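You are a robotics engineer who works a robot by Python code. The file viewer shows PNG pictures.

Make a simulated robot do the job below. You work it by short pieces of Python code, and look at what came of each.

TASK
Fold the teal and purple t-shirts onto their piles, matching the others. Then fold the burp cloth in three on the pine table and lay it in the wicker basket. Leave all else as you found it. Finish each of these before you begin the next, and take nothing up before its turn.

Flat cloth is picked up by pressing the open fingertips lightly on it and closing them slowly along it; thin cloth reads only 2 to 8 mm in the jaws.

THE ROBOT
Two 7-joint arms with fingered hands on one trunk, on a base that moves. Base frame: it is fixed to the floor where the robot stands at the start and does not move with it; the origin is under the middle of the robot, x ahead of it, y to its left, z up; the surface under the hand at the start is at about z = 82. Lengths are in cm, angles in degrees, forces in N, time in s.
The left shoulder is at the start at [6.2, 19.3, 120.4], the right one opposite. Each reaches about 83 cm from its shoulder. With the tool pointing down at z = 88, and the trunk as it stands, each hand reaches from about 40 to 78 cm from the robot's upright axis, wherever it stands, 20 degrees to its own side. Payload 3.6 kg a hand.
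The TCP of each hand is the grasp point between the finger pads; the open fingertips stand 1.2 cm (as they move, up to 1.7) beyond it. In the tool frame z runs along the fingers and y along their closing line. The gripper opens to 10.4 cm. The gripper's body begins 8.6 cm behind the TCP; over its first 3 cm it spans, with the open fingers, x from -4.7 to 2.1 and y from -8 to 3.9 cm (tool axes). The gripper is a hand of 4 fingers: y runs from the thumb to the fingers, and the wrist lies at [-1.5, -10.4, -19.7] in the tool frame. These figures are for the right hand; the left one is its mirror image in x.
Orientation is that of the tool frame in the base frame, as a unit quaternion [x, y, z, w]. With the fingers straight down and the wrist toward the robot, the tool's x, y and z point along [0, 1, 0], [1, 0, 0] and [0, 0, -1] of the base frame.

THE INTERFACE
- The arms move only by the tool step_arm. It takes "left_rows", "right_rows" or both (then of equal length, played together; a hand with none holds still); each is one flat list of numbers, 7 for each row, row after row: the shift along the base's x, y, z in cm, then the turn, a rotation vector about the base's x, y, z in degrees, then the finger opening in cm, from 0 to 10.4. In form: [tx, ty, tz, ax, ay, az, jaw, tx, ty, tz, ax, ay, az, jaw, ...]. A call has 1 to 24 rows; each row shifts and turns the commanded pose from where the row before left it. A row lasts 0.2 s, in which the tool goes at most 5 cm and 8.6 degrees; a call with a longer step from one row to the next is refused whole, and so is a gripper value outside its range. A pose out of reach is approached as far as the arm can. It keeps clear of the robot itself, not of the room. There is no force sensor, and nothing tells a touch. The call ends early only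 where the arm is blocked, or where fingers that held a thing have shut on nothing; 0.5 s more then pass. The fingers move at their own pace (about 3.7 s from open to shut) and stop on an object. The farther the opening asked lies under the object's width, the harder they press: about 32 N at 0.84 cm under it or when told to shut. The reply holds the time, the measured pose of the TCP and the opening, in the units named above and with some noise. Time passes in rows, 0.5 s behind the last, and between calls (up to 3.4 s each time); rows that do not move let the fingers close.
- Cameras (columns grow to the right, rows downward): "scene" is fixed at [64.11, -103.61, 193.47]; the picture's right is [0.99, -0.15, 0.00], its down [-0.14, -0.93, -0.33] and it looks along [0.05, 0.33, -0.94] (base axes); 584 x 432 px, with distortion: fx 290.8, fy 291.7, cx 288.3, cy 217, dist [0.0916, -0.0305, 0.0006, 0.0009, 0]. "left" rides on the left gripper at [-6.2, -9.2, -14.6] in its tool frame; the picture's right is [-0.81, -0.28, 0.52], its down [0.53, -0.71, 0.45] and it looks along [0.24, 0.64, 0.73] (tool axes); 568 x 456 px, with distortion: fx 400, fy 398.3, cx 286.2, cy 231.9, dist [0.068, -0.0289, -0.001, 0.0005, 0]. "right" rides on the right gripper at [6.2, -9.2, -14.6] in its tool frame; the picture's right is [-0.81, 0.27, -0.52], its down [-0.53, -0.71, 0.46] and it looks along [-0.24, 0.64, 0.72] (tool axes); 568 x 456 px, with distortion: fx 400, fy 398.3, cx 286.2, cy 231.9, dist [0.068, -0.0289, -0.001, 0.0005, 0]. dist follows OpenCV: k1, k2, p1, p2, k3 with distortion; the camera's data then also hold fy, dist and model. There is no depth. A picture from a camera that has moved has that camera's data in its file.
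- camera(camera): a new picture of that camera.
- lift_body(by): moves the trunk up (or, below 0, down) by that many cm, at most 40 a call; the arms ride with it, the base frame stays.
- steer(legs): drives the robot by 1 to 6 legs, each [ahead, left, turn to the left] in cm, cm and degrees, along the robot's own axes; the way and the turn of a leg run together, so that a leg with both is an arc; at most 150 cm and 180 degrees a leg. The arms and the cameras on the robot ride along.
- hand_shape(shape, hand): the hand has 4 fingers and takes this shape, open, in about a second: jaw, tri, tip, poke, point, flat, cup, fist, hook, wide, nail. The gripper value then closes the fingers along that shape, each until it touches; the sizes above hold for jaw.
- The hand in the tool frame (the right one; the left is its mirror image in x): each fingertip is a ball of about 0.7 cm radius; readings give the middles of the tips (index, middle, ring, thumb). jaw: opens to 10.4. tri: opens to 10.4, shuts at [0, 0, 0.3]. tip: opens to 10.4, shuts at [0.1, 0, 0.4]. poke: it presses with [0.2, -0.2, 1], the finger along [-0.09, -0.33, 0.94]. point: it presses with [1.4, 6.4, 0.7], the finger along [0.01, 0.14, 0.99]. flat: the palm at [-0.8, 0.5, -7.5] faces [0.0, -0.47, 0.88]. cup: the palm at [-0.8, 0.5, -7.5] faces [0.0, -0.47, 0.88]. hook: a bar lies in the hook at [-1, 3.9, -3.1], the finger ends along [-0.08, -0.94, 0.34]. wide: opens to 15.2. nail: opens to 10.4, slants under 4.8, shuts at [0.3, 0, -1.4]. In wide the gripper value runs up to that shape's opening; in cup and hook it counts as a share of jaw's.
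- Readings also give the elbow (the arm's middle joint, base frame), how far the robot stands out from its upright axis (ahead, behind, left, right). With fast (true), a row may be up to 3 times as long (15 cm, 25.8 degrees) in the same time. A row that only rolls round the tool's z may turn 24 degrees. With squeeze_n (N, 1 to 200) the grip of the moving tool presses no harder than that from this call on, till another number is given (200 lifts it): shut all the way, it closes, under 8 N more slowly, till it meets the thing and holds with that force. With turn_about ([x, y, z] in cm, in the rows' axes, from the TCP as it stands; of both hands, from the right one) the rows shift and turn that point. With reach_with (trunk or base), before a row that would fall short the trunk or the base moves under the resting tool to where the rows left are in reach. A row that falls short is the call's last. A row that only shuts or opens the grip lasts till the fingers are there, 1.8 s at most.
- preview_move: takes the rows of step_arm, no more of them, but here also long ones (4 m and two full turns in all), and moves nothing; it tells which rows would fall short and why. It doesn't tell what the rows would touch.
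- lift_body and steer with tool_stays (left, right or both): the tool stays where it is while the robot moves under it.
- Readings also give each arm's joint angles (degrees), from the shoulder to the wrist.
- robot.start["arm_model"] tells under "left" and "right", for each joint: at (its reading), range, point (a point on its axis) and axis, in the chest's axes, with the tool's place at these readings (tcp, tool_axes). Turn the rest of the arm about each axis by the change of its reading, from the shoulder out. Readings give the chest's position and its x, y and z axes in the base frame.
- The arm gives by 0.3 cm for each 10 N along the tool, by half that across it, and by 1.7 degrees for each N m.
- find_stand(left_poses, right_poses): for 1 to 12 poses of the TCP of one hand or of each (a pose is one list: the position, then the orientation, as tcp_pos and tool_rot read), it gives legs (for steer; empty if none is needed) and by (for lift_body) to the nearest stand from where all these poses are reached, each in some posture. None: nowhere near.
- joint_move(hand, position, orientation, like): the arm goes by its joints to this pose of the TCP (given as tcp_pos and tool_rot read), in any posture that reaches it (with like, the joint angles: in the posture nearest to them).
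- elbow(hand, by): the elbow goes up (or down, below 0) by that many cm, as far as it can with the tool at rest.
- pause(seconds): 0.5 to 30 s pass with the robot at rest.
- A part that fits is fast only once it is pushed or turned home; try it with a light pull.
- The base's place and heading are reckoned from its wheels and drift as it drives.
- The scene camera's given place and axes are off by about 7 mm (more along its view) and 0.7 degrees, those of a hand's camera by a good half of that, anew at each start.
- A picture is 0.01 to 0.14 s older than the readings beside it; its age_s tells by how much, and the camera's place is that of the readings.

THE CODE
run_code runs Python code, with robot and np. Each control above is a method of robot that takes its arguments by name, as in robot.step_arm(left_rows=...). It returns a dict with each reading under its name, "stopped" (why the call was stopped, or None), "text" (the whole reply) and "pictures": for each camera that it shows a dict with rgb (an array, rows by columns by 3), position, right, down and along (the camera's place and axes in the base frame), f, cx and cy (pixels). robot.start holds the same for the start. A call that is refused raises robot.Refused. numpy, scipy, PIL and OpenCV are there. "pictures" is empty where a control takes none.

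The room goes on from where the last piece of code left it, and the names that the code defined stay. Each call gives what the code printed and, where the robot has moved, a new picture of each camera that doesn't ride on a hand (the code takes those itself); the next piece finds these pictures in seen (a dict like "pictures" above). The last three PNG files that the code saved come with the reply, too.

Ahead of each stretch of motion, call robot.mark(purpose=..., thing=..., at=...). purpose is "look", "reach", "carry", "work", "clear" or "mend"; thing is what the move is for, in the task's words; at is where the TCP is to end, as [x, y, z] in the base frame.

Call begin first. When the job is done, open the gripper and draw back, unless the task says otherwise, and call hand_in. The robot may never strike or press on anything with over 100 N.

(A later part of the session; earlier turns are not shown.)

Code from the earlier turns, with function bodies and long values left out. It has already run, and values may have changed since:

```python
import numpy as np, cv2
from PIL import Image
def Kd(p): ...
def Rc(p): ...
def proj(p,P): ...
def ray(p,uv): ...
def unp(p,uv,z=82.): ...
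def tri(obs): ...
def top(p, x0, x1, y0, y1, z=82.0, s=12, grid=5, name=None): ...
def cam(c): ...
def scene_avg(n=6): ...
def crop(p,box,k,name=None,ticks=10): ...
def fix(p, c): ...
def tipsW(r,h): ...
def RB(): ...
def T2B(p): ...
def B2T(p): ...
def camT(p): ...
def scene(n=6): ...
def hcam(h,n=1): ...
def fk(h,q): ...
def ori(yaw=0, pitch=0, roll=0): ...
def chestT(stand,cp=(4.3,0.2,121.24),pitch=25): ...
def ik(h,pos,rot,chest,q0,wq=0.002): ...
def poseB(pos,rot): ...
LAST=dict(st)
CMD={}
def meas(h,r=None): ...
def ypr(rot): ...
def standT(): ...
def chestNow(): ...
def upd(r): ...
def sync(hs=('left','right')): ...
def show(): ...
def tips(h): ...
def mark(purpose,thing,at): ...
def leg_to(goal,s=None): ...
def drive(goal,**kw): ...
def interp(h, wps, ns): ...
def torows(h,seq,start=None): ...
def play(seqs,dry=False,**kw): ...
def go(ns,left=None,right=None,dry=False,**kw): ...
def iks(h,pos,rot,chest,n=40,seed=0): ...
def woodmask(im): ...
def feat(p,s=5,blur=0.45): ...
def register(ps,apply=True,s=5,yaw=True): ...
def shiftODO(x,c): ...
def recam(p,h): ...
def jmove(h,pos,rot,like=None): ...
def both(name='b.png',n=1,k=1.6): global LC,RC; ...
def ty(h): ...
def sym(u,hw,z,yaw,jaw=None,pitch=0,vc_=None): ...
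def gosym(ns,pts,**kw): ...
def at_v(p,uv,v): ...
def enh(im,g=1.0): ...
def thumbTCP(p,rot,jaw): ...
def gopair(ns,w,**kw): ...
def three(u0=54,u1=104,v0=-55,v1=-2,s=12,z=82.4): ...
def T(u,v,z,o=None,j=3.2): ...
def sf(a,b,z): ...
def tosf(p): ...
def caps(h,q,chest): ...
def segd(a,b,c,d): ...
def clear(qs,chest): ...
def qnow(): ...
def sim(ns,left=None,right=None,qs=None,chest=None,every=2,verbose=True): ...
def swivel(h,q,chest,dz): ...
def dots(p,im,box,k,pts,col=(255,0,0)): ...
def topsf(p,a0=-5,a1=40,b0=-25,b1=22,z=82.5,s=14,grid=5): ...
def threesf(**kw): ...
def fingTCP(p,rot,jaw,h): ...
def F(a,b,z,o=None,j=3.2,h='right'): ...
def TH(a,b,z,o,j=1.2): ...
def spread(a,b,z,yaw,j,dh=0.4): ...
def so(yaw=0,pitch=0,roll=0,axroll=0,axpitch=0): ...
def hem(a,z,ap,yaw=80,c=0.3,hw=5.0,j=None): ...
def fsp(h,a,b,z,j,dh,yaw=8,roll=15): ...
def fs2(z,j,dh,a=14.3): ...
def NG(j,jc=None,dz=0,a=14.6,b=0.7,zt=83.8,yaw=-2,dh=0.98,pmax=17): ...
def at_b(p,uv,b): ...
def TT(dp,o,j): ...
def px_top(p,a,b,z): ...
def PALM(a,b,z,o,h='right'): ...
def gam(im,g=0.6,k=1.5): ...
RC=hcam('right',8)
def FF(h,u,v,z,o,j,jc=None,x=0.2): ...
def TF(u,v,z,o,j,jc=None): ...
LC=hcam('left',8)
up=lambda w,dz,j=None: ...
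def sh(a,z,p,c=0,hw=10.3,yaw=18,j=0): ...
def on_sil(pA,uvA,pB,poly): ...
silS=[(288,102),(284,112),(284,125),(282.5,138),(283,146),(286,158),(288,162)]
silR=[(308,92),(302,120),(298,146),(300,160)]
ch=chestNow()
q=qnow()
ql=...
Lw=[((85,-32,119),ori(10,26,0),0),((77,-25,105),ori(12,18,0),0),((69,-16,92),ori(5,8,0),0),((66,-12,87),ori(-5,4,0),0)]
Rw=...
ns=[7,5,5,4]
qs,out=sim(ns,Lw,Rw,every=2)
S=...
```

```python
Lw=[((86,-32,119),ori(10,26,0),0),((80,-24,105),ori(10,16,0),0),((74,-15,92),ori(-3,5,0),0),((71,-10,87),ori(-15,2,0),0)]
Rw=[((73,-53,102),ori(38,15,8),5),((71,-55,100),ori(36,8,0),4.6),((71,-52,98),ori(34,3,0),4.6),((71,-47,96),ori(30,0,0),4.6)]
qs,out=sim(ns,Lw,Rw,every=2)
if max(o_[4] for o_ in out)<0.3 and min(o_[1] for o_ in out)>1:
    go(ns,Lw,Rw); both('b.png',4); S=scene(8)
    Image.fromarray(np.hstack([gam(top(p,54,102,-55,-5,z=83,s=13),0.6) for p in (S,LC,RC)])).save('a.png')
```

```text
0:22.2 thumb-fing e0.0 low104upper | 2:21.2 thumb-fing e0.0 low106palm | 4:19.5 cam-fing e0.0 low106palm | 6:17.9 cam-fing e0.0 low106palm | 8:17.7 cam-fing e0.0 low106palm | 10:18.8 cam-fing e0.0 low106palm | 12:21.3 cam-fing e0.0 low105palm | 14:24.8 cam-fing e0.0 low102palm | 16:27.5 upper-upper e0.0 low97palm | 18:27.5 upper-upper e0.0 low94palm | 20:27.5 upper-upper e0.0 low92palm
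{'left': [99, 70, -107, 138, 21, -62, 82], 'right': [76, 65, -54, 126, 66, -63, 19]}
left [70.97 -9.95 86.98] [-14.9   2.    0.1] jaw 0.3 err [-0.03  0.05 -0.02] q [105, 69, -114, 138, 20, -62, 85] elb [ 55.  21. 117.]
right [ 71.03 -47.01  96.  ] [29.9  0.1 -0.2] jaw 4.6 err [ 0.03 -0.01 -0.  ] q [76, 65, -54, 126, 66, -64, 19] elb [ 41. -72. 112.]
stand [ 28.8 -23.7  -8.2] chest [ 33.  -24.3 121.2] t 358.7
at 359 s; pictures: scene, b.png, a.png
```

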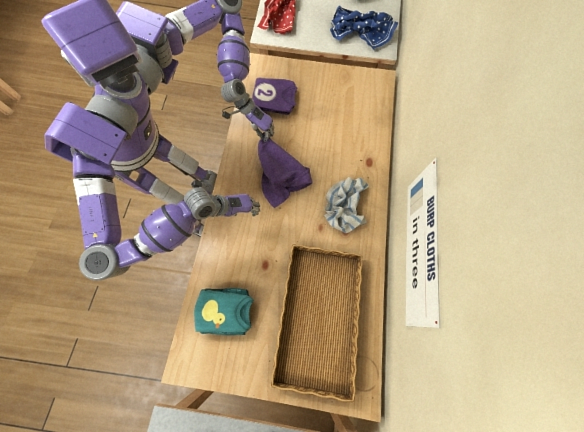

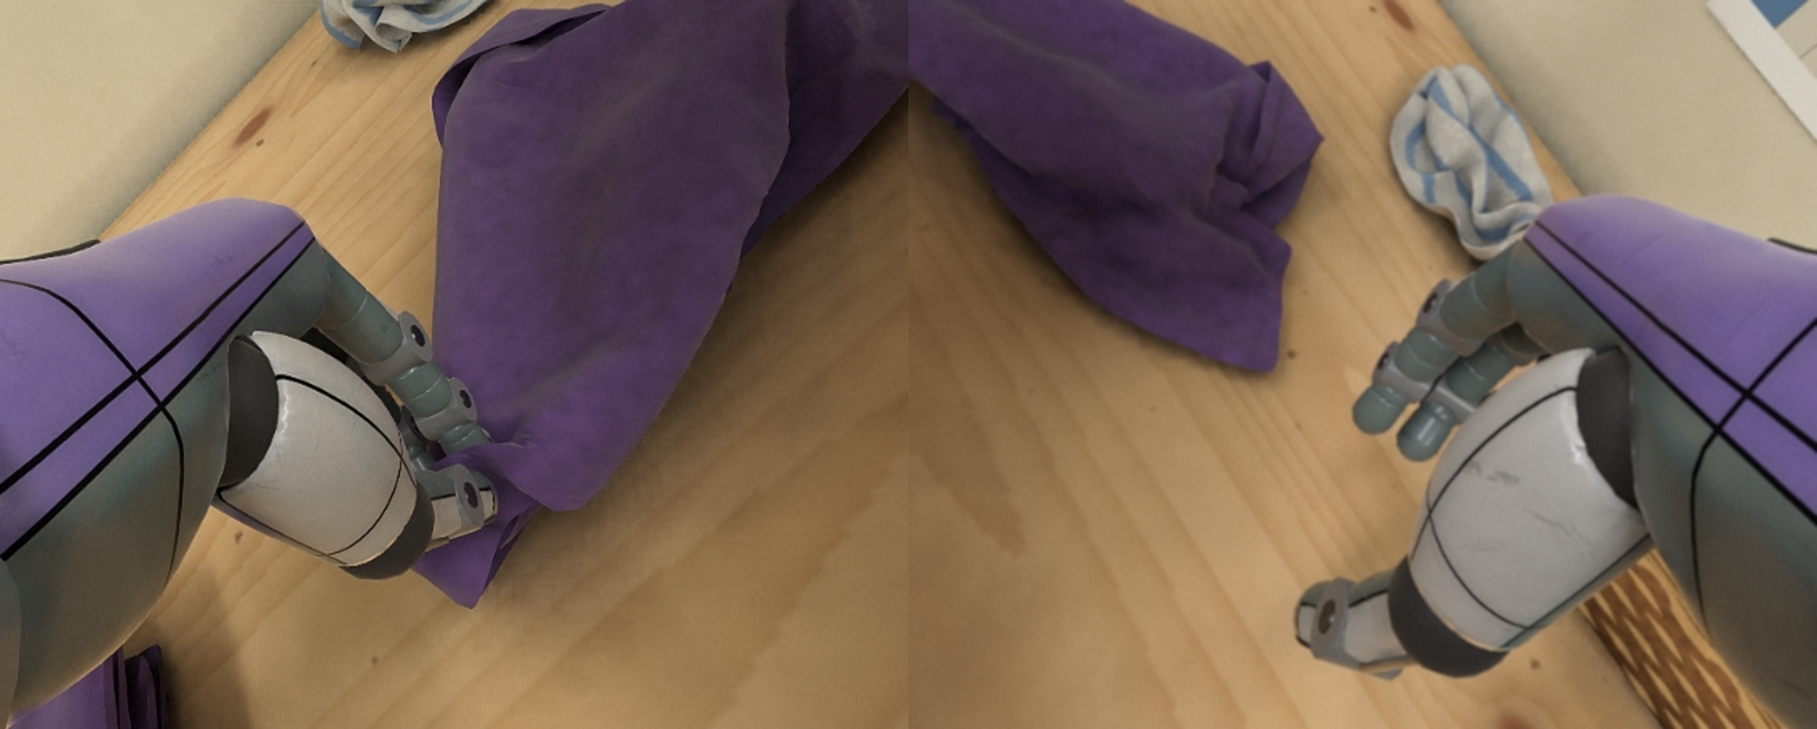

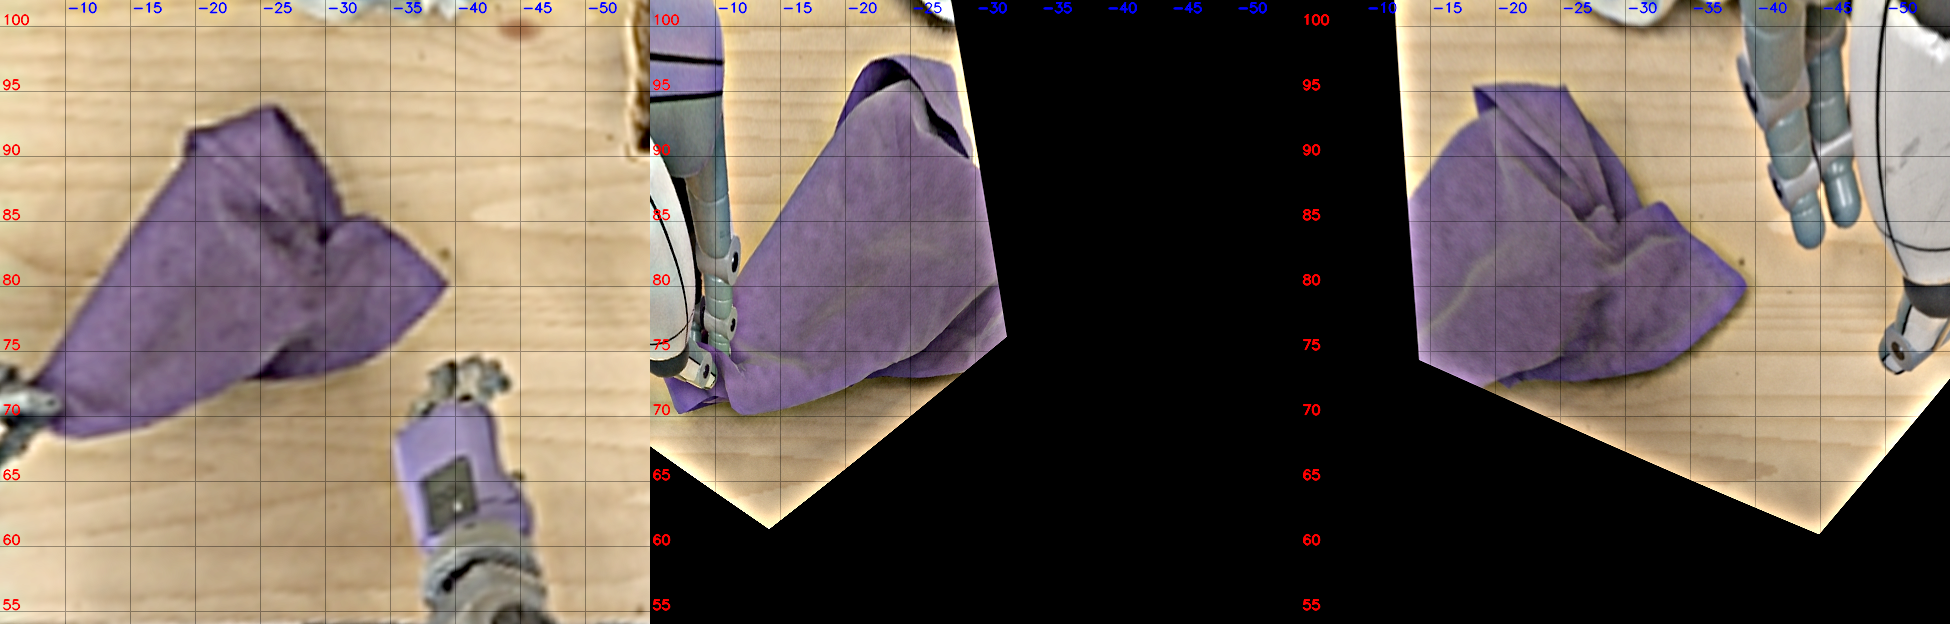

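```python
print(LAST['left_fingertips'])
oR=ori(14,1,0); pr=TF(74.7,-30.0,83.05,oR,4.4)
Rw=[((75,-35,89),ori(20,0,0),4.4),up(pr,2),pr]
ns=[5,4,3]
qs,out=sim(ns,None,Rw,every=3)
mark('mend','purple t-shirt',pr[0])
go(ns,None,Rw); both('c.png',2)
```

```text
[[-0.68, 0.92, 0.47], [1.11, 0.78, 0.37], [2.79, 0.41, 0.0], [-0.24, -0.53, 0.15]]
2:20.3 cam-cam e0.0 low97palm | 5:13.3 cam-cam e0.0 low93palm | 8:9.2 cam-cam e0.0 low90palm | 11:9.4 cam-cam e0.0 low88palm
{'left': [105, 69, -114, 138, 20, -62, 85], 'right': [69, 25, -68, 106, 22, -73, 49]}
left [70.93 -9.99 87.05] [-14.8   2.2   0.1] jaw 0.3 err [-0.07  0.01  0.05] q [105, 69, -114, 138, 20, -62, 85] elb [ 55.  21. 117.]
right [ 77.5  -29.28  83.53] [14.1  1.6  0. ] jaw 4.42 err [0.05 0.04 0.48] q [70, 26, -69, 106, 22, -72, 50] elb [ 52. -58. 100.]
stand [ 28.8 -23.7  -8.2] chest [ 32.8 -24.3 121.3] t 361.7
at 363 s; pictures: scene, c.png
```

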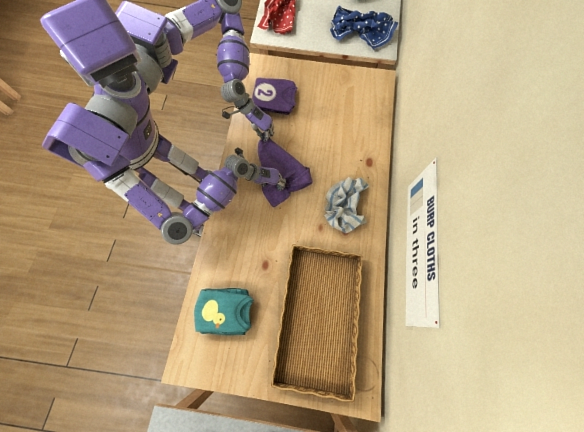

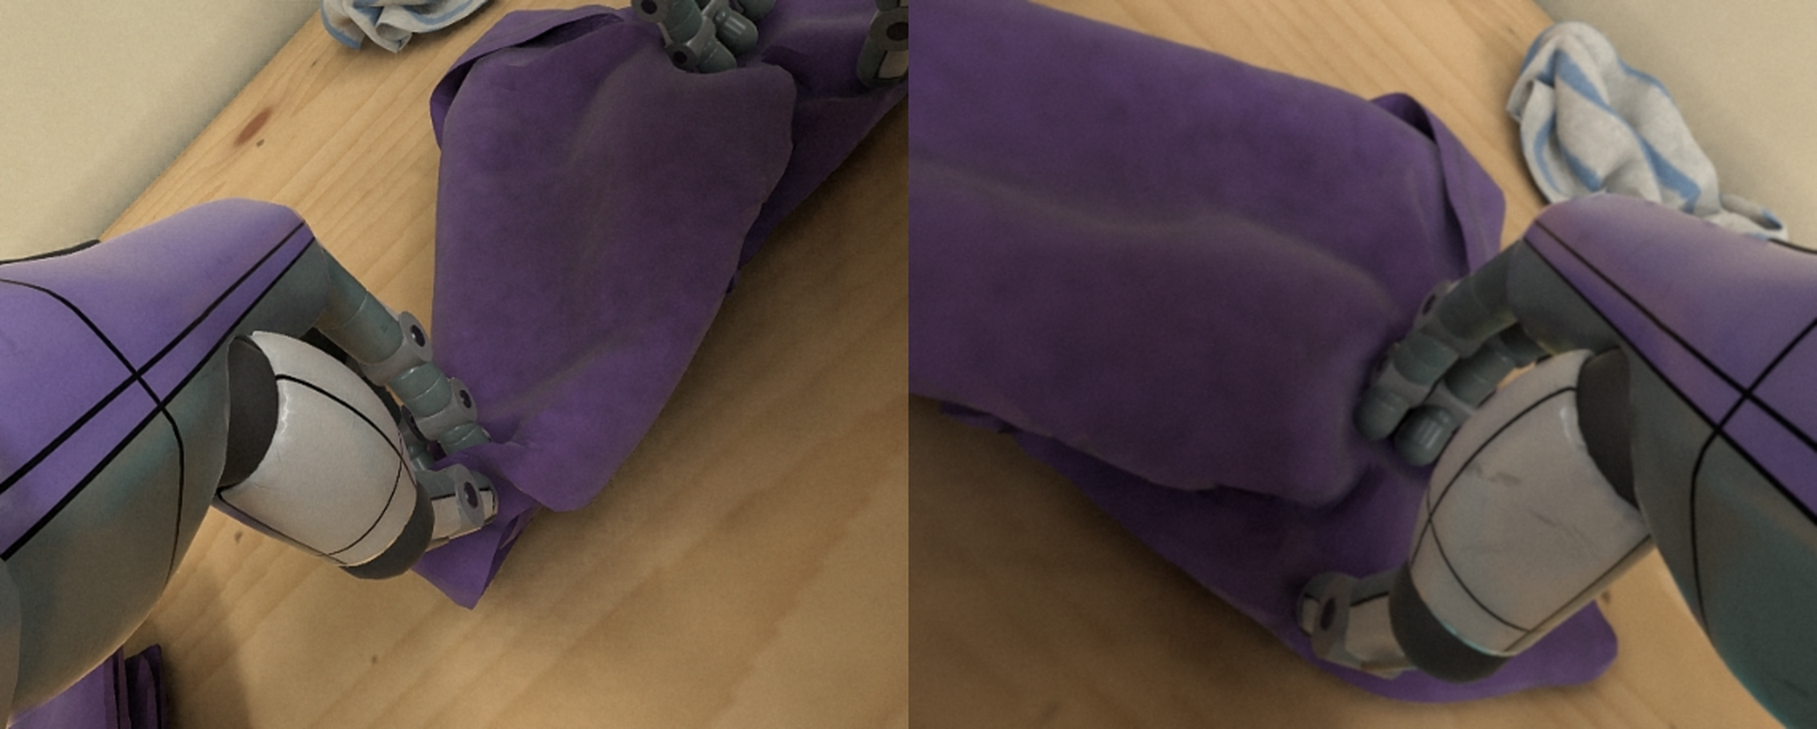

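```python
go([10,3],right=[(pr[0]+[-0.4,-0.6,0.05],ori(14,2,0),0),(None,)],squeeze_n=20)
print(LAST['right_fingertips'])
mark('work','purple t-shirt',(60,-13,84))
go([5],left=[((74,-10.5,91),ori(-18,2,0),0)],right=[((77,-30.5,91),ori(12,2,0),0)])
both('b.png',2); print(LAST['left_fingertips'],LAST['right_fingertips'])
```

```text
left [70.96 -9.98 87.04] [-14.9   2.    0.1] jaw 0.3 err [-0.04  0.02  0.04] q [105, 69, -114, 138, 20, -62, 85] elb [ 55.  21. 117.]
right [ 77.19 -29.79  83.59] [14.2  2.6  0.2] jaw 0.81 err [0.13 0.12 0.49] q [69, 27, -68, 108, 21, -72, 50] elb [ 51. -58. 100.]
stand [ 28.8 -23.7  -8.2] chest [ 32.9 -24.2 121.3] t 366.5
[[0.62, 1.37, 0.38], [-1.11, 0.98, 0.29], [-2.65, 0.55, 0.02], [0.28, -0.31, -0.01]]
left [ 74.02 -10.56  90.99] [-18.1   2.1  -0. ] jaw 0.3 err [ 0.02 -0.06 -0.01] q [114, 69, -113, 135, 33, -58, 76] elb [ 55.  20. 119.]
right [ 76.96 -30.52  91.06] [12.2  2.1 -0.1] jaw 0.77 err [-0.04 -0.02  0.06] q [76, 28, -64, 116, 29, -84, 52] elb [ 53. -59. 103.]
stand [ 28.8 -23.7  -8.2] chest [ 32.9 -24.3 121.2] t 368.0
[[-0.68, 0.92, 0.47], [1.11, 0.78, 0.37], [2.79, 0.41, 0.0], [-0.24, -0.53, 0.15]] [[0.62, 1.37, 0.38], [-1.06, 0.96, 0.31], [-2.65, 0.55, 0.02], [0.28, -0.31, -0.01]]
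at 368 s; pictures: scene, b.png
```

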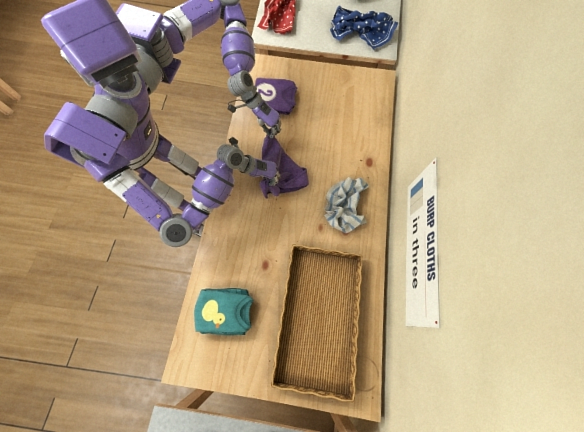

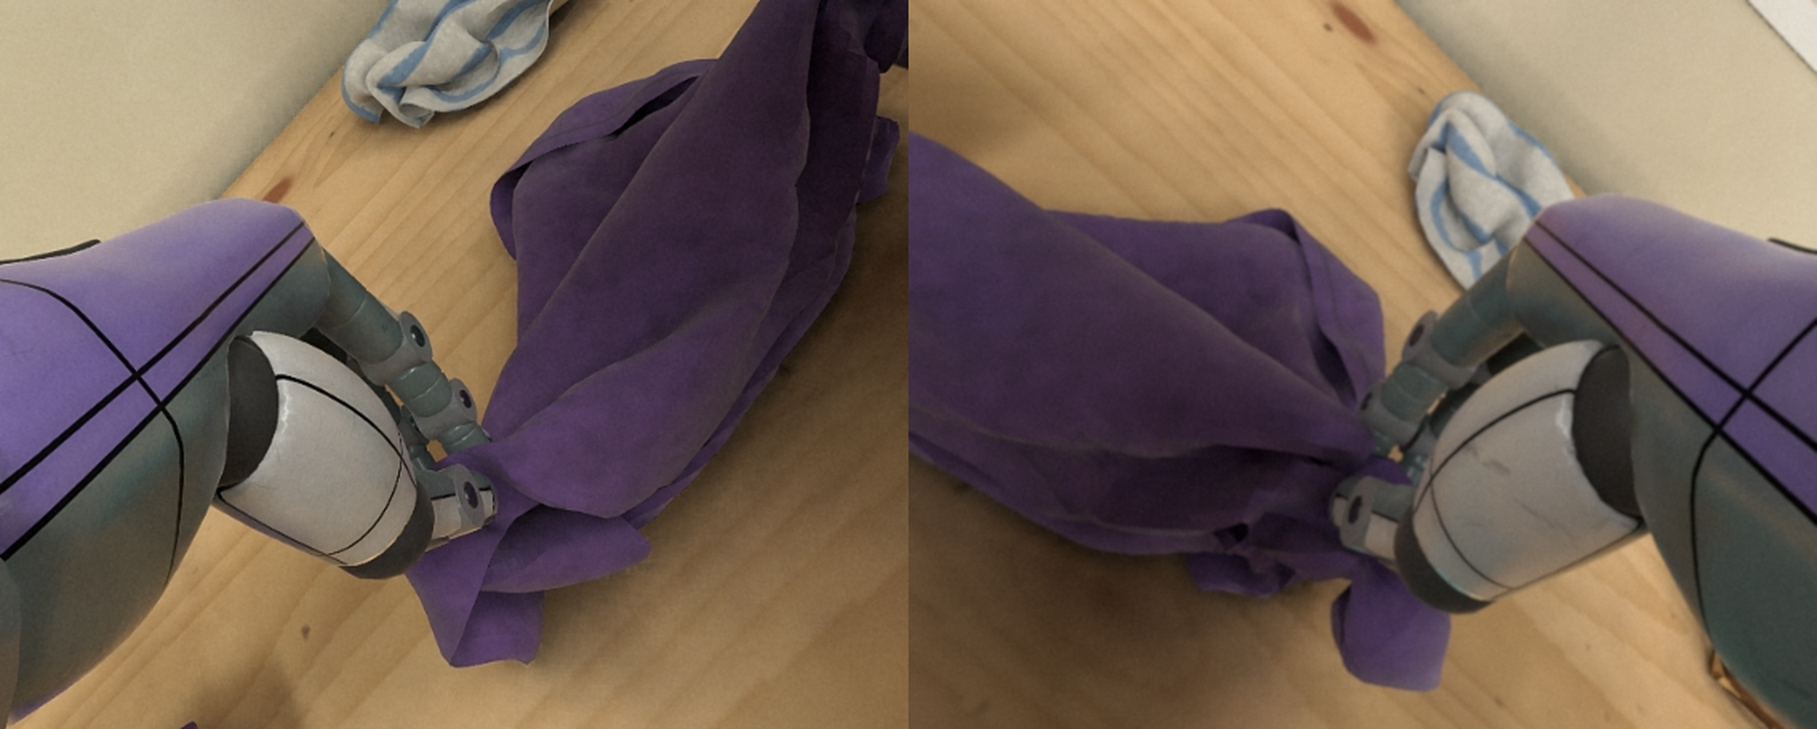

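```python
w=[sh(23,101,6,c=3,hw=10,yaw=16),sh(30,112,12,c=1.5,hw=10.1,yaw=16),sh(34,121,18,c=0,hw=10.2,yaw=16)]
ns=[6,6,5]
qs,out=sim(ns,[x[0] for x in w],[x[1] for x in w],every=4)
if max(o_[4] for o_ in out)<0.3 and min(o_[1] for o_ in out)>1:
    gopair(ns,w); both('b.png',3); S=scene(8); Image.fromarray(gam(crop(S,(240,60,380,230),6))).save('a.png')
```

```text
0:9.1 cam-cam e0.0 low98palm | 4:9.7 cam-cam e0.0 low101upper | 8:10.5 cam-cam e0.0 low105upper | 12:11.1 cam-cam e0.0 low109upper | 16:11.8 cam-cam e0.0 low113upper
{'left': [139, 46, -95, 95, 75, -56, 41], 'right': [107, 25, -46, 93, 46, -86, 34]}
left [ 93.04 -18.68 121.05] [-24.1  18.1   0.1] jaw 0.29 err [-0.05 -0.05  0.05] q [141, 46, -97, 95, 75, -55, 42] elb [ 62.  12. 130.]
right [ 90.19 -38.85 120.99] [ 8.3 18.2 -0. ] jaw 0.77 err [-0.06 -0.01 -0.01] q [106, 25, -46, 93, 46, -86, 33] elb [ 59. -59. 118.]
stand [ 28.8 -23.7  -8.2] chest [ 32.9 -24.3 121.2] t 372.4
at 375 s; pictures: scene, b.png, a.png
```

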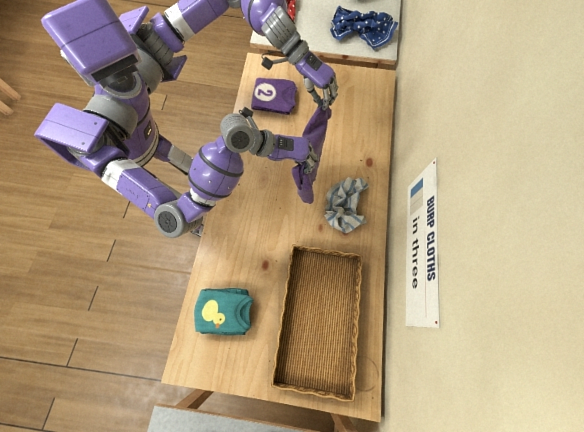

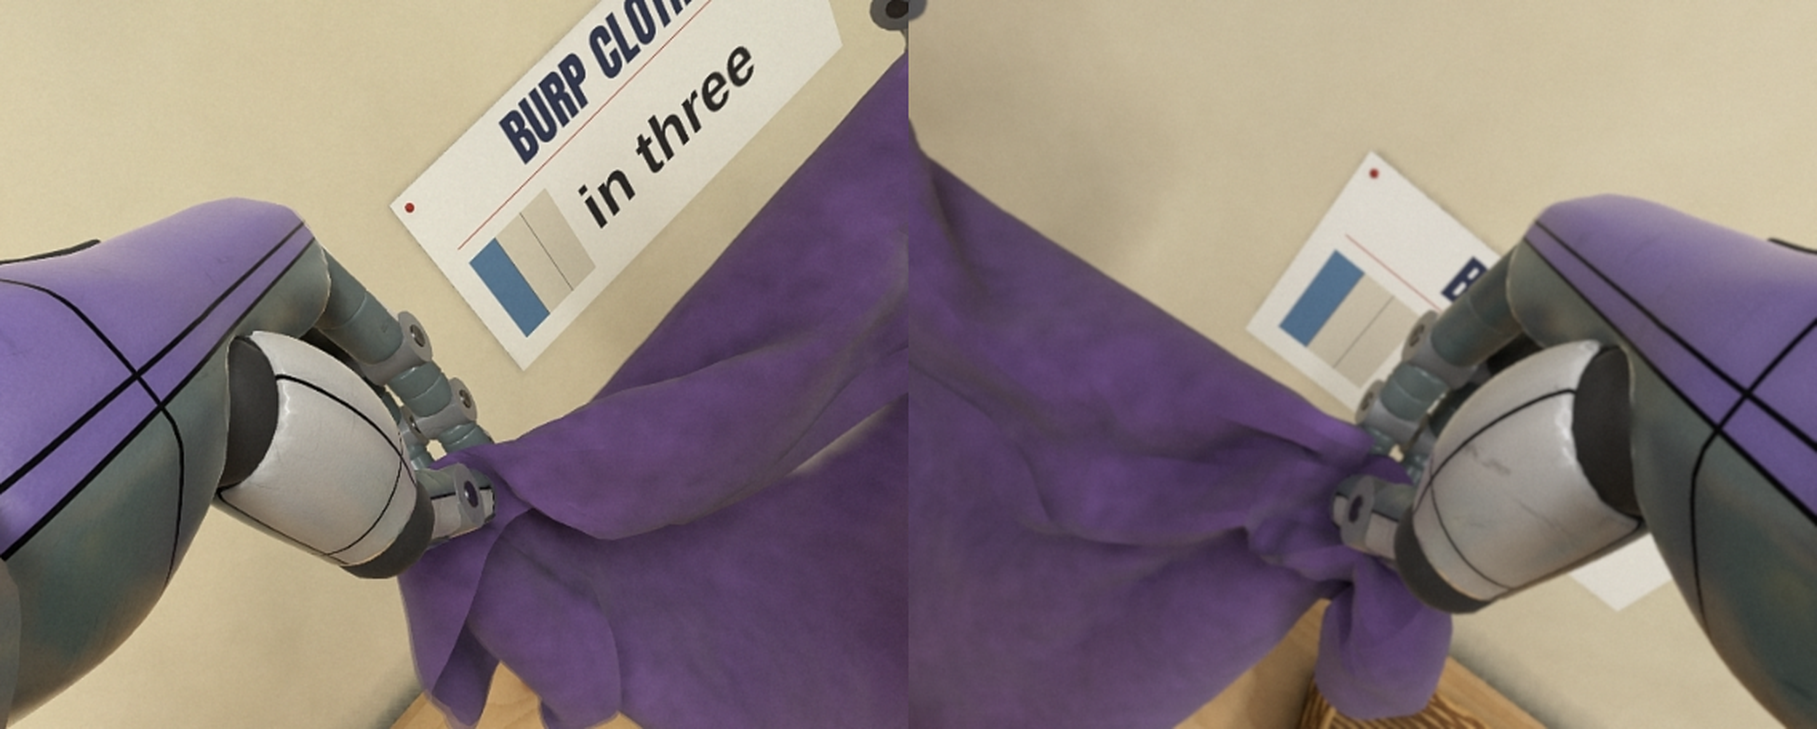

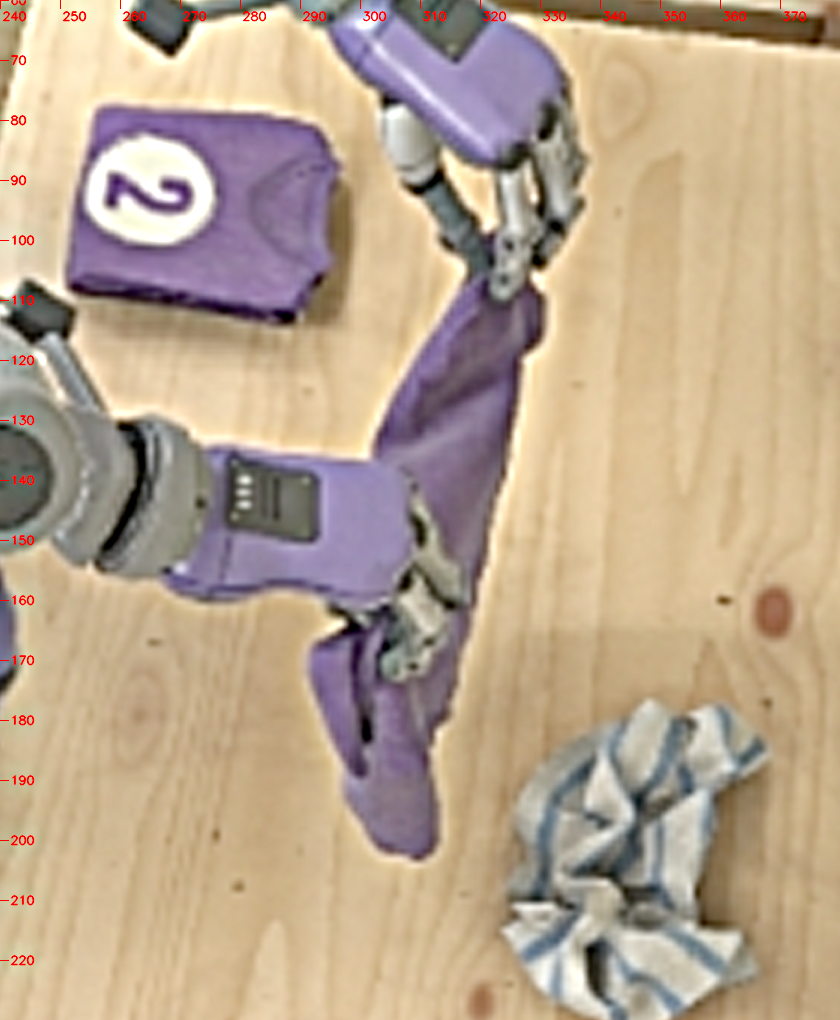

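```python
w=[sh(29,109,13,c=-3,hw=10.1,yaw=16),sh(20,95,6,c=-4,hw=10.1,yaw=16),sh(16.5,88.5,3,c=0.5,hw=10.1,yaw=16),sh(15,85,2,c=5,hw=10.1,yaw=16)]
ns=[5,6,4,4]
qs,out=sim(ns,[x[0] for x in w],[x[1] for x in w],every=4)
mark('mend','purple t-shirt',w[-1][1][0])
if max(o_[4] for o_ in out)<0.3 and min(o_[1] for o_ in out)>1:
    gopair(ns,w)
    p,o,_=CMD['right']
    go([4,3,4],right=[(None,None,3.5),(p+[0,0,4],o,4),(p+[-1,-9,10],so(30,0,0),4)])
    both('b.png',3); S=scene(8)
    Image.fromarray(np.hstack([gam(top(p,54,102,-55,-5,z=83,s=13),0.6) for p in (S,LC,RC)])).save('a.png')
```

```text
2:11.3 cam-cam e0.0 low108upper | 6:10.8 cam-cam e0.0 low103upper | 10:10.2 cam-cam e0.0 low100upper | 14:9.8 cam-cam e0.0 low94palm | 18:9.6 cam-cam e0.0 low90palm
{'left': [107, 65, -116, 127, 24, -48, 75], 'right': [63, 30, -66, 121, 16, -83, 57]}
left [ 74.94 -11.15  84.98] [-23.9   2.1  -0.2] jaw 0.29 err [-0.01 -0.02 -0.02] q [108, 64, -118, 127, 24, -48, 77] elb [ 57.  19. 117.]
right [ 72.11 -31.21  85.02] [ 8.1  2.5 -0.3] jaw 0.74 err [-0.03 -0.07  0.02] q [63, 30, -66, 121, 15, -84, 57] elb [ 48. -59.  99.]
stand [ 28.8 -23.7  -8.2] chest [ 32.9 -24.3 121.2] t 378.8
left [ 74.95 -11.14  84.99] [-23.8   2.1  -0.2] jaw 0.29 err [-0.01 -0.01 -0.01] q [109, 64, -118, 127, 24, -48, 76] elb [ 57.  19. 117.]
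right [ 71.13 -40.13  95.07] [22.1  0.1  0.1] jaw 3.8 err [-0.01  0.    0.07] q [71, 49, -51, 130, 48, -79, 36] elb [ 46. -68. 106.]
stand [ 28.8 -23.7  -8.2] chest [ 32.9 -24.2 121.2] t 382.8
at 389 s; pictures: scene, b.png, a.png
```

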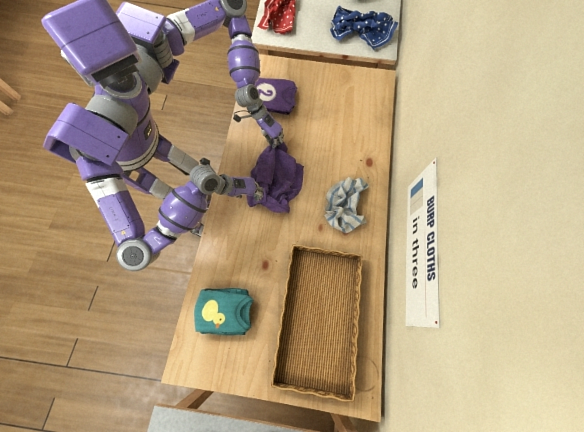

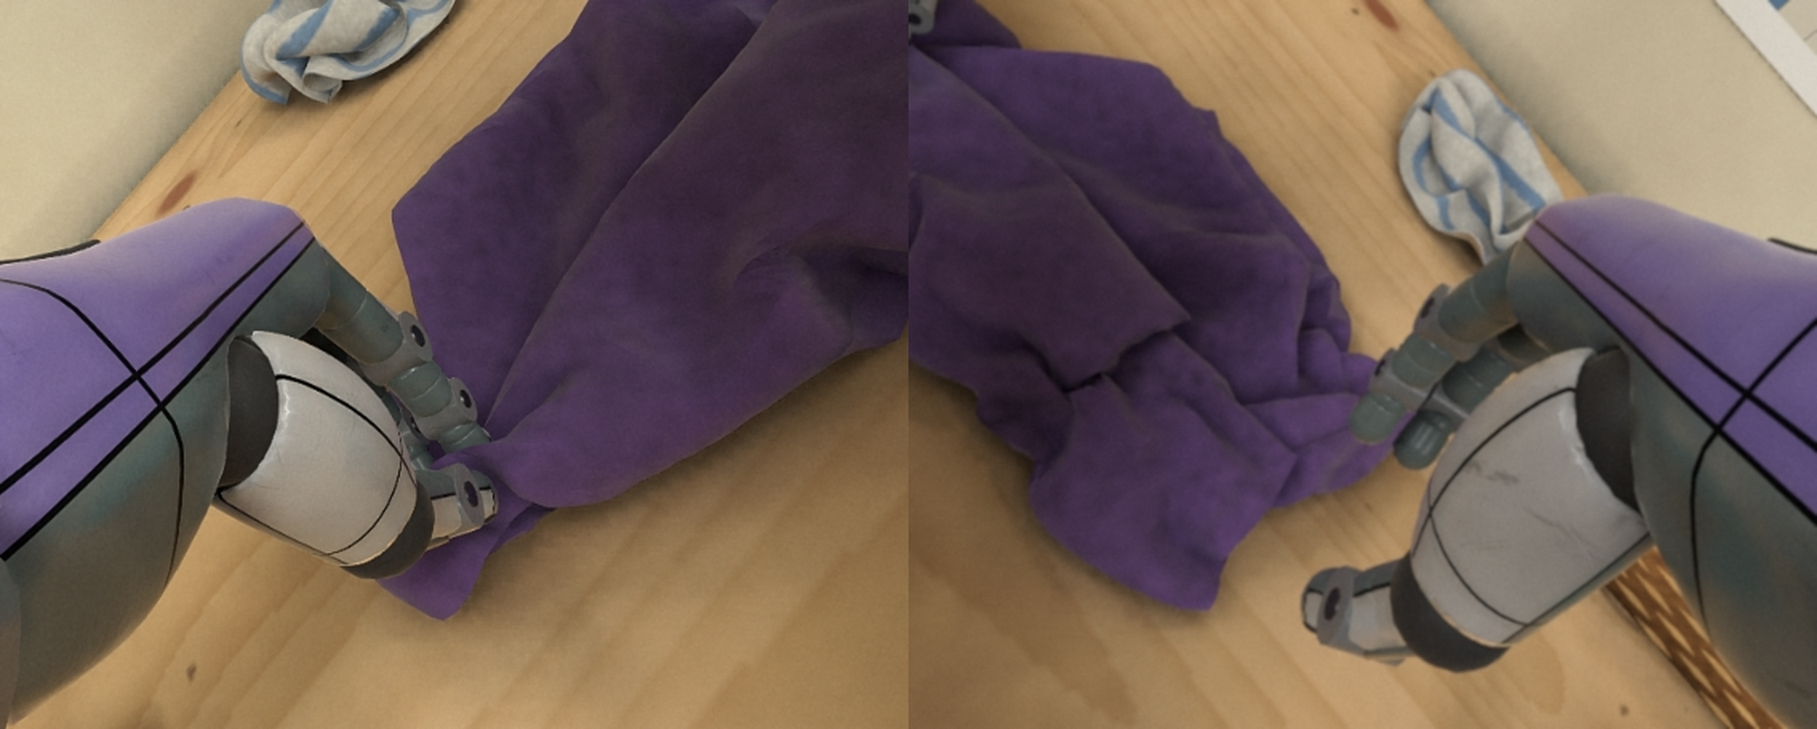

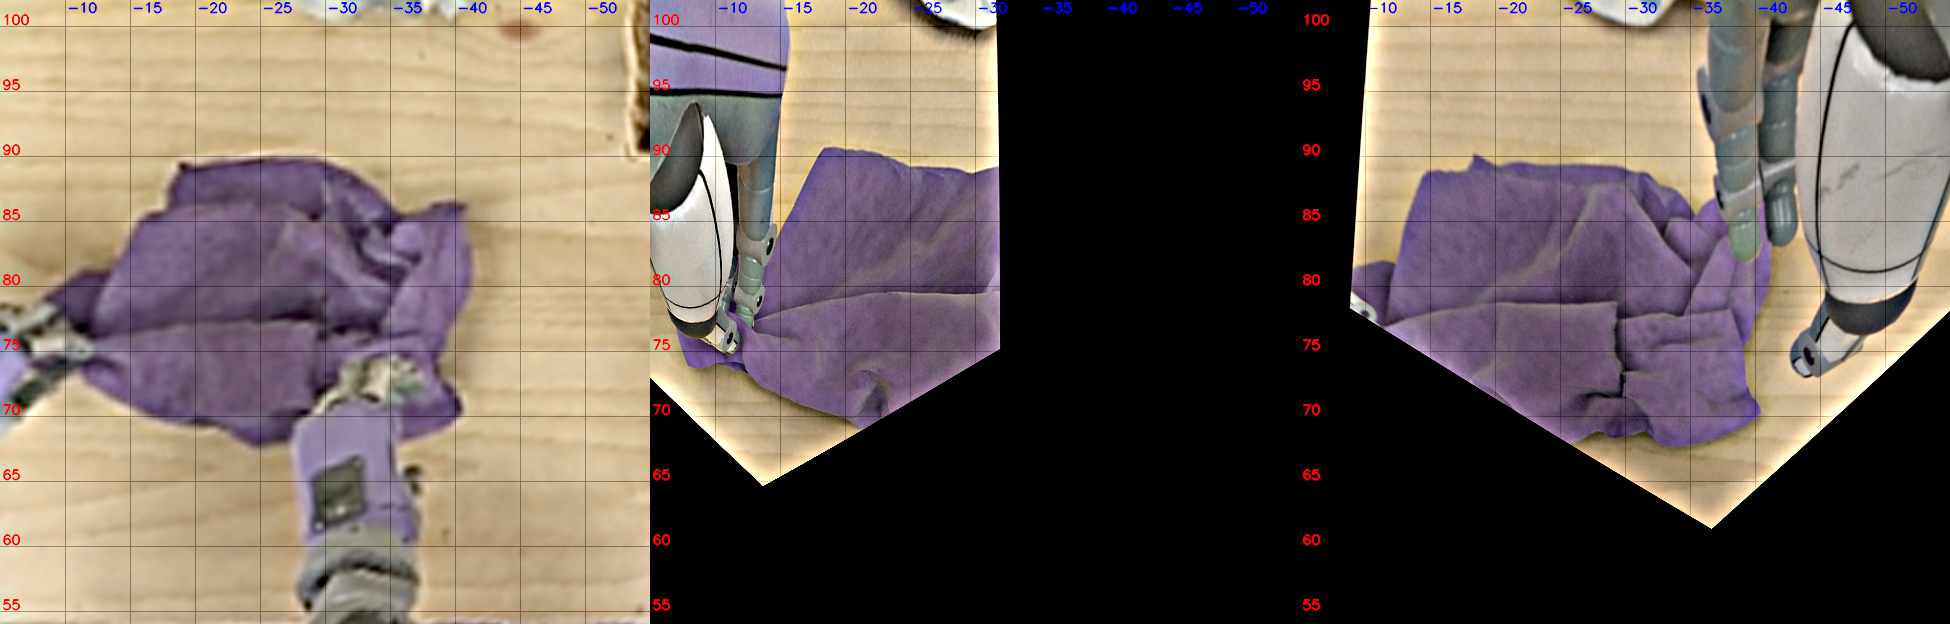

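```python
oR=ori(-15,0.5,0); pr=(np.array([71.5,-37.9,83.03]),oR,3.8)
Rw=[up(pr,5),up(pr,1.5),pr]
ns=[6,2,3]
qs,out=sim(ns,None,Rw,every=3)
go(ns,None,Rw); both('c.png',2)
go([9,3],right=[(pr[0]+[0,0,.05],None,0),(None,)],squeeze_n=20)
print(LAST['right_fingertips'])
go([5],left=[((77,-11,89),ori(-22,2,0),0)],right=[((74,-39.5,89),ori(-10,2,0),0)])
both('b.png',2); print(LAST['left_fingertips'],LAST['right_fingertips'])
```

```text
1:18.9 cam-cam e0.0 low99upper | 4:13.8 cam-cam e0.0 low95palm | 7:12.0 cam-cam e0.0 low90palm | 10:11.9 cam-cam e0.0 low88palm
{'left': [109, 64, -118, 127, 24, -48, 76], 'right': [58, 34, -63, 121, 10, -93, 72]}
left [ 74.91 -11.14  85.01] [-23.9   2.1  -0.2] jaw 0.29 err [-0.05 -0.01  0.01] q [109, 64, -118, 127, 24, -48, 77] elb [ 57.  19. 117.]
right [ 71.58 -37.92  83.36] [-14.8   0.8   0.3] jaw 3.71 err [ 0.08 -0.02  0.33] q [59, 34, -63, 122, 10, -93, 73] elb [ 46. -61.  98.]
stand [ 28.8 -23.7  -8.2] chest [ 32.9 -24.2 121.2] t 391.1
left [ 74.91 -11.16  85.01] [-23.9   2.1  -0.2] jaw 0.29 err [-0.04 -0.03  0.01] q [109, 64, -118, 127, 24, -48, 76] elb [ 57.  19. 117.]
right [ 71.56 -37.94  83.38] [-15.    0.8   0.3] jaw 1.0 err [ 0.06 -0.04  0.3 ] q [59, 34, -63, 122, 10, -93, 73] elb [ 46. -61.  98.]
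stand [ 28.8 -23.7  -8.2] chest [ 32.9 -24.3 121.2] t 393.9
[[0.76, 1.2, 0.35], [-1.0, 1.17, 0.32], [-2.7, 0.72, 0.02], [0.18, -0.5, -0.07]]
left [ 77.04 -10.97  89.04] [-22.2   2.1  -0.2] jaw 0.29 err [0.04 0.03 0.04] q [115, 65, -115, 127, 34, -50, 71] elb [ 57.  19. 119.]
right [ 74.02 -39.5   89.02] [-10.1   2.1  -0.2] jaw 0.73 err [ 0.02 -0.    0.02] q [65, 37, -58, 124, 19, -93, 66] elb [ 48. -63. 101.]
stand [ 28.8 -23.7  -8.2] chest [ 32.9 -24.3 121.3] t 395.6
[[-0.68, 0.92, 0.47], [1.11, 0.79, 0.3], [2.79, 0.41, 0.0], [-0.2, -0.54, 0.11]] [[0.68, 1.22, 0.42], [-1.11, 1.04, 0.39], [-2.73, 0.65, -0.1], [0.13, -0.54, 0.02]]
at 396 s; pictures: scene, c.png, b.png
```

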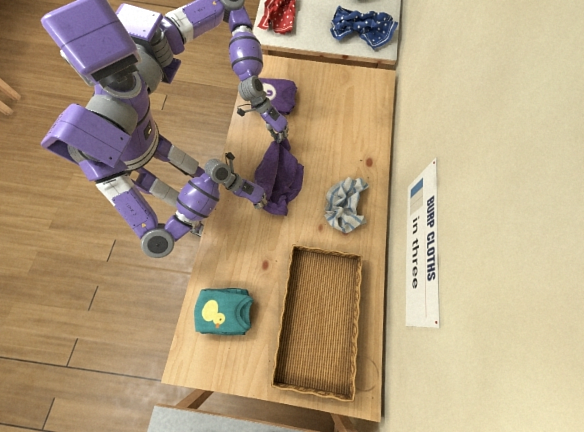

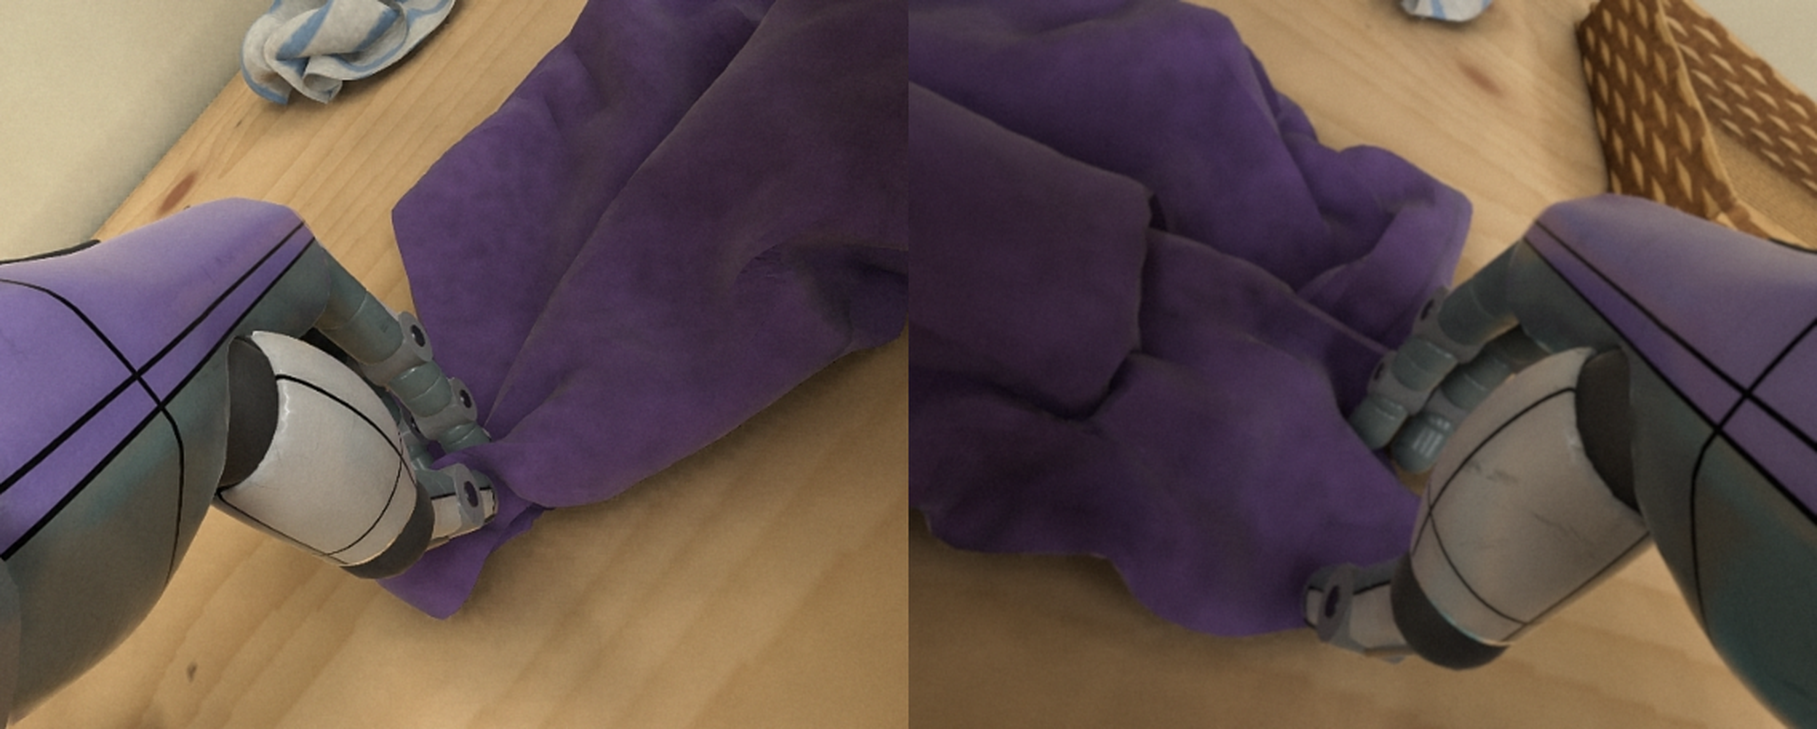

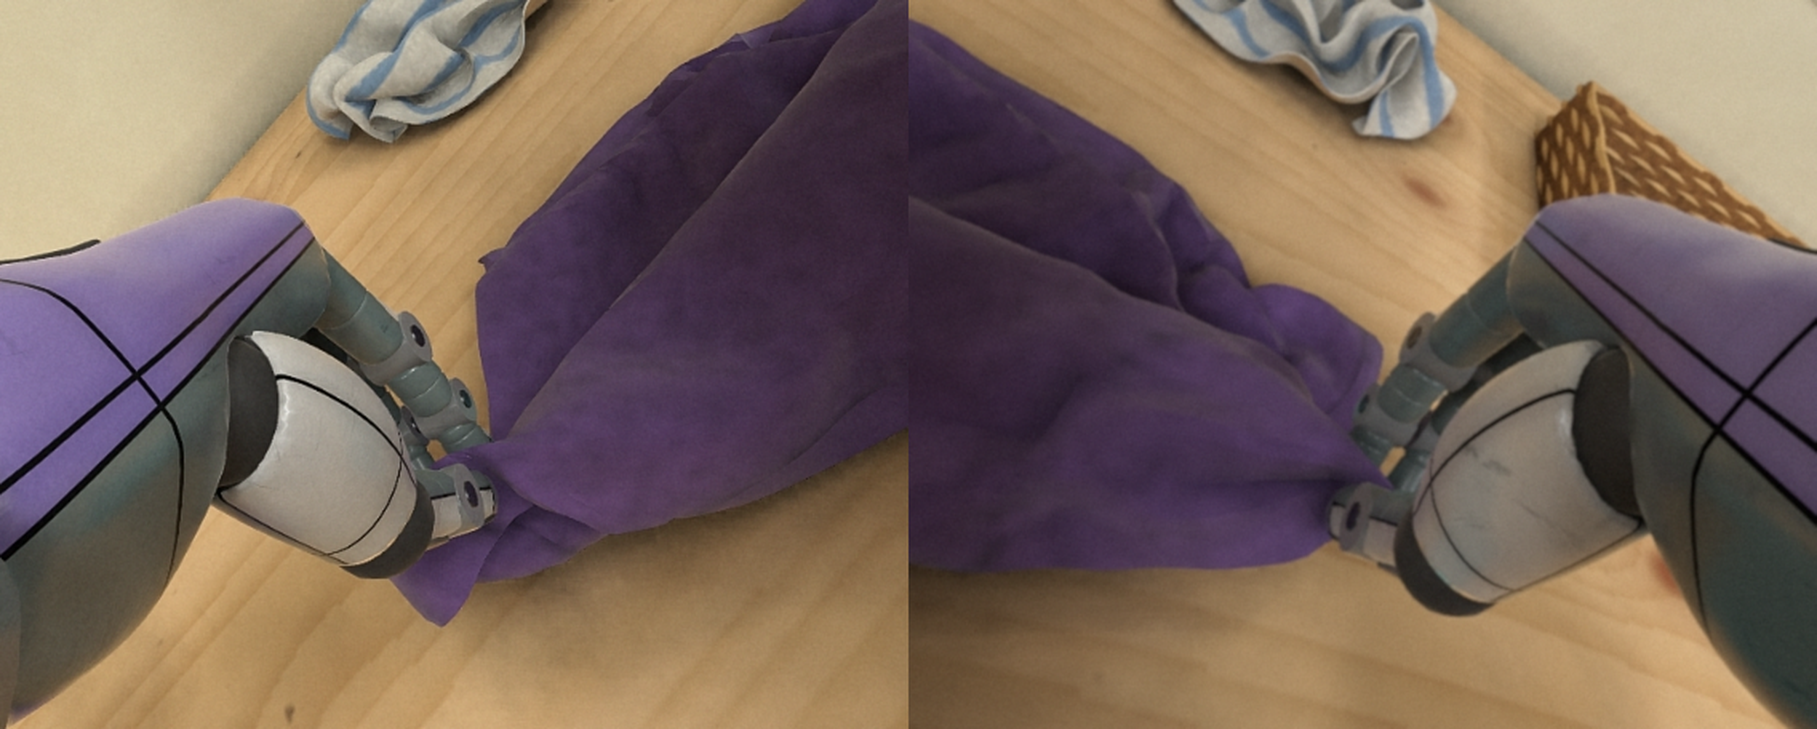

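```python
def sh2(a,z,p,c=0,d=28.6,yl=-16,yr=0): return (sf(a,c+10.3,z),so(yl,p,0),0),(sf(a,c+10.3-d,z),so(yr,p,0),0)
w=[sh2(24,101,4,c=4),sh2(30,112,8,c=2.5),sh2(34,120,12,c=1.5)]
ns=[6,6,5]
mark('work','purple t-shirt',(64,-13,84))
qs,out=sim(ns,[x[0] for x in w],[x[1] for x in w],every=4)
if max(o_[4] for o_ in out)<0.3 and min(o_[1] for o_ in out)>1:
    gopair(ns,w); both('b.png',3); S=scene(8); Image.fromarray(gam(crop(S,(240,60,380,250),6))).save('a.png')
```

```text
0:14.2 cam-cam e0.0 low96palm | 4:14.7 cam-cam e0.0 low100upper | 8:15.0 cam-cam e0.0 low104upper | 12:15.2 cam-cam e0.0 low109upper | 16:15.4 cam-cam e0.0 low113upper
{'left': [141, 45, -98, 90, 83, -59, 35], 'right': [106, 26, -44, 91, 40, -98, 39]}
left [ 93.3  -17.03 119.97] [-23.9  12.    0.1] jaw 0.29 err [-0.01  0.02 -0.03] q [142, 44, -99, 90, 83, -58, 35] elb [ 62.  11. 131.]
right [ 89.36 -45.36 120.  ] [-7.8 12.1 -0.1] jaw 0.68 err [0.03 0.01 0.  ] q [106, 26, -43, 91, 40, -98, 39] elb [ 59. -60. 118.]
stand [ 28.8 -23.7  -8.2] chest [ 32.9 -24.2 121.3] t 399.8
at 401 s; pictures: scene, b.png, a.png
```

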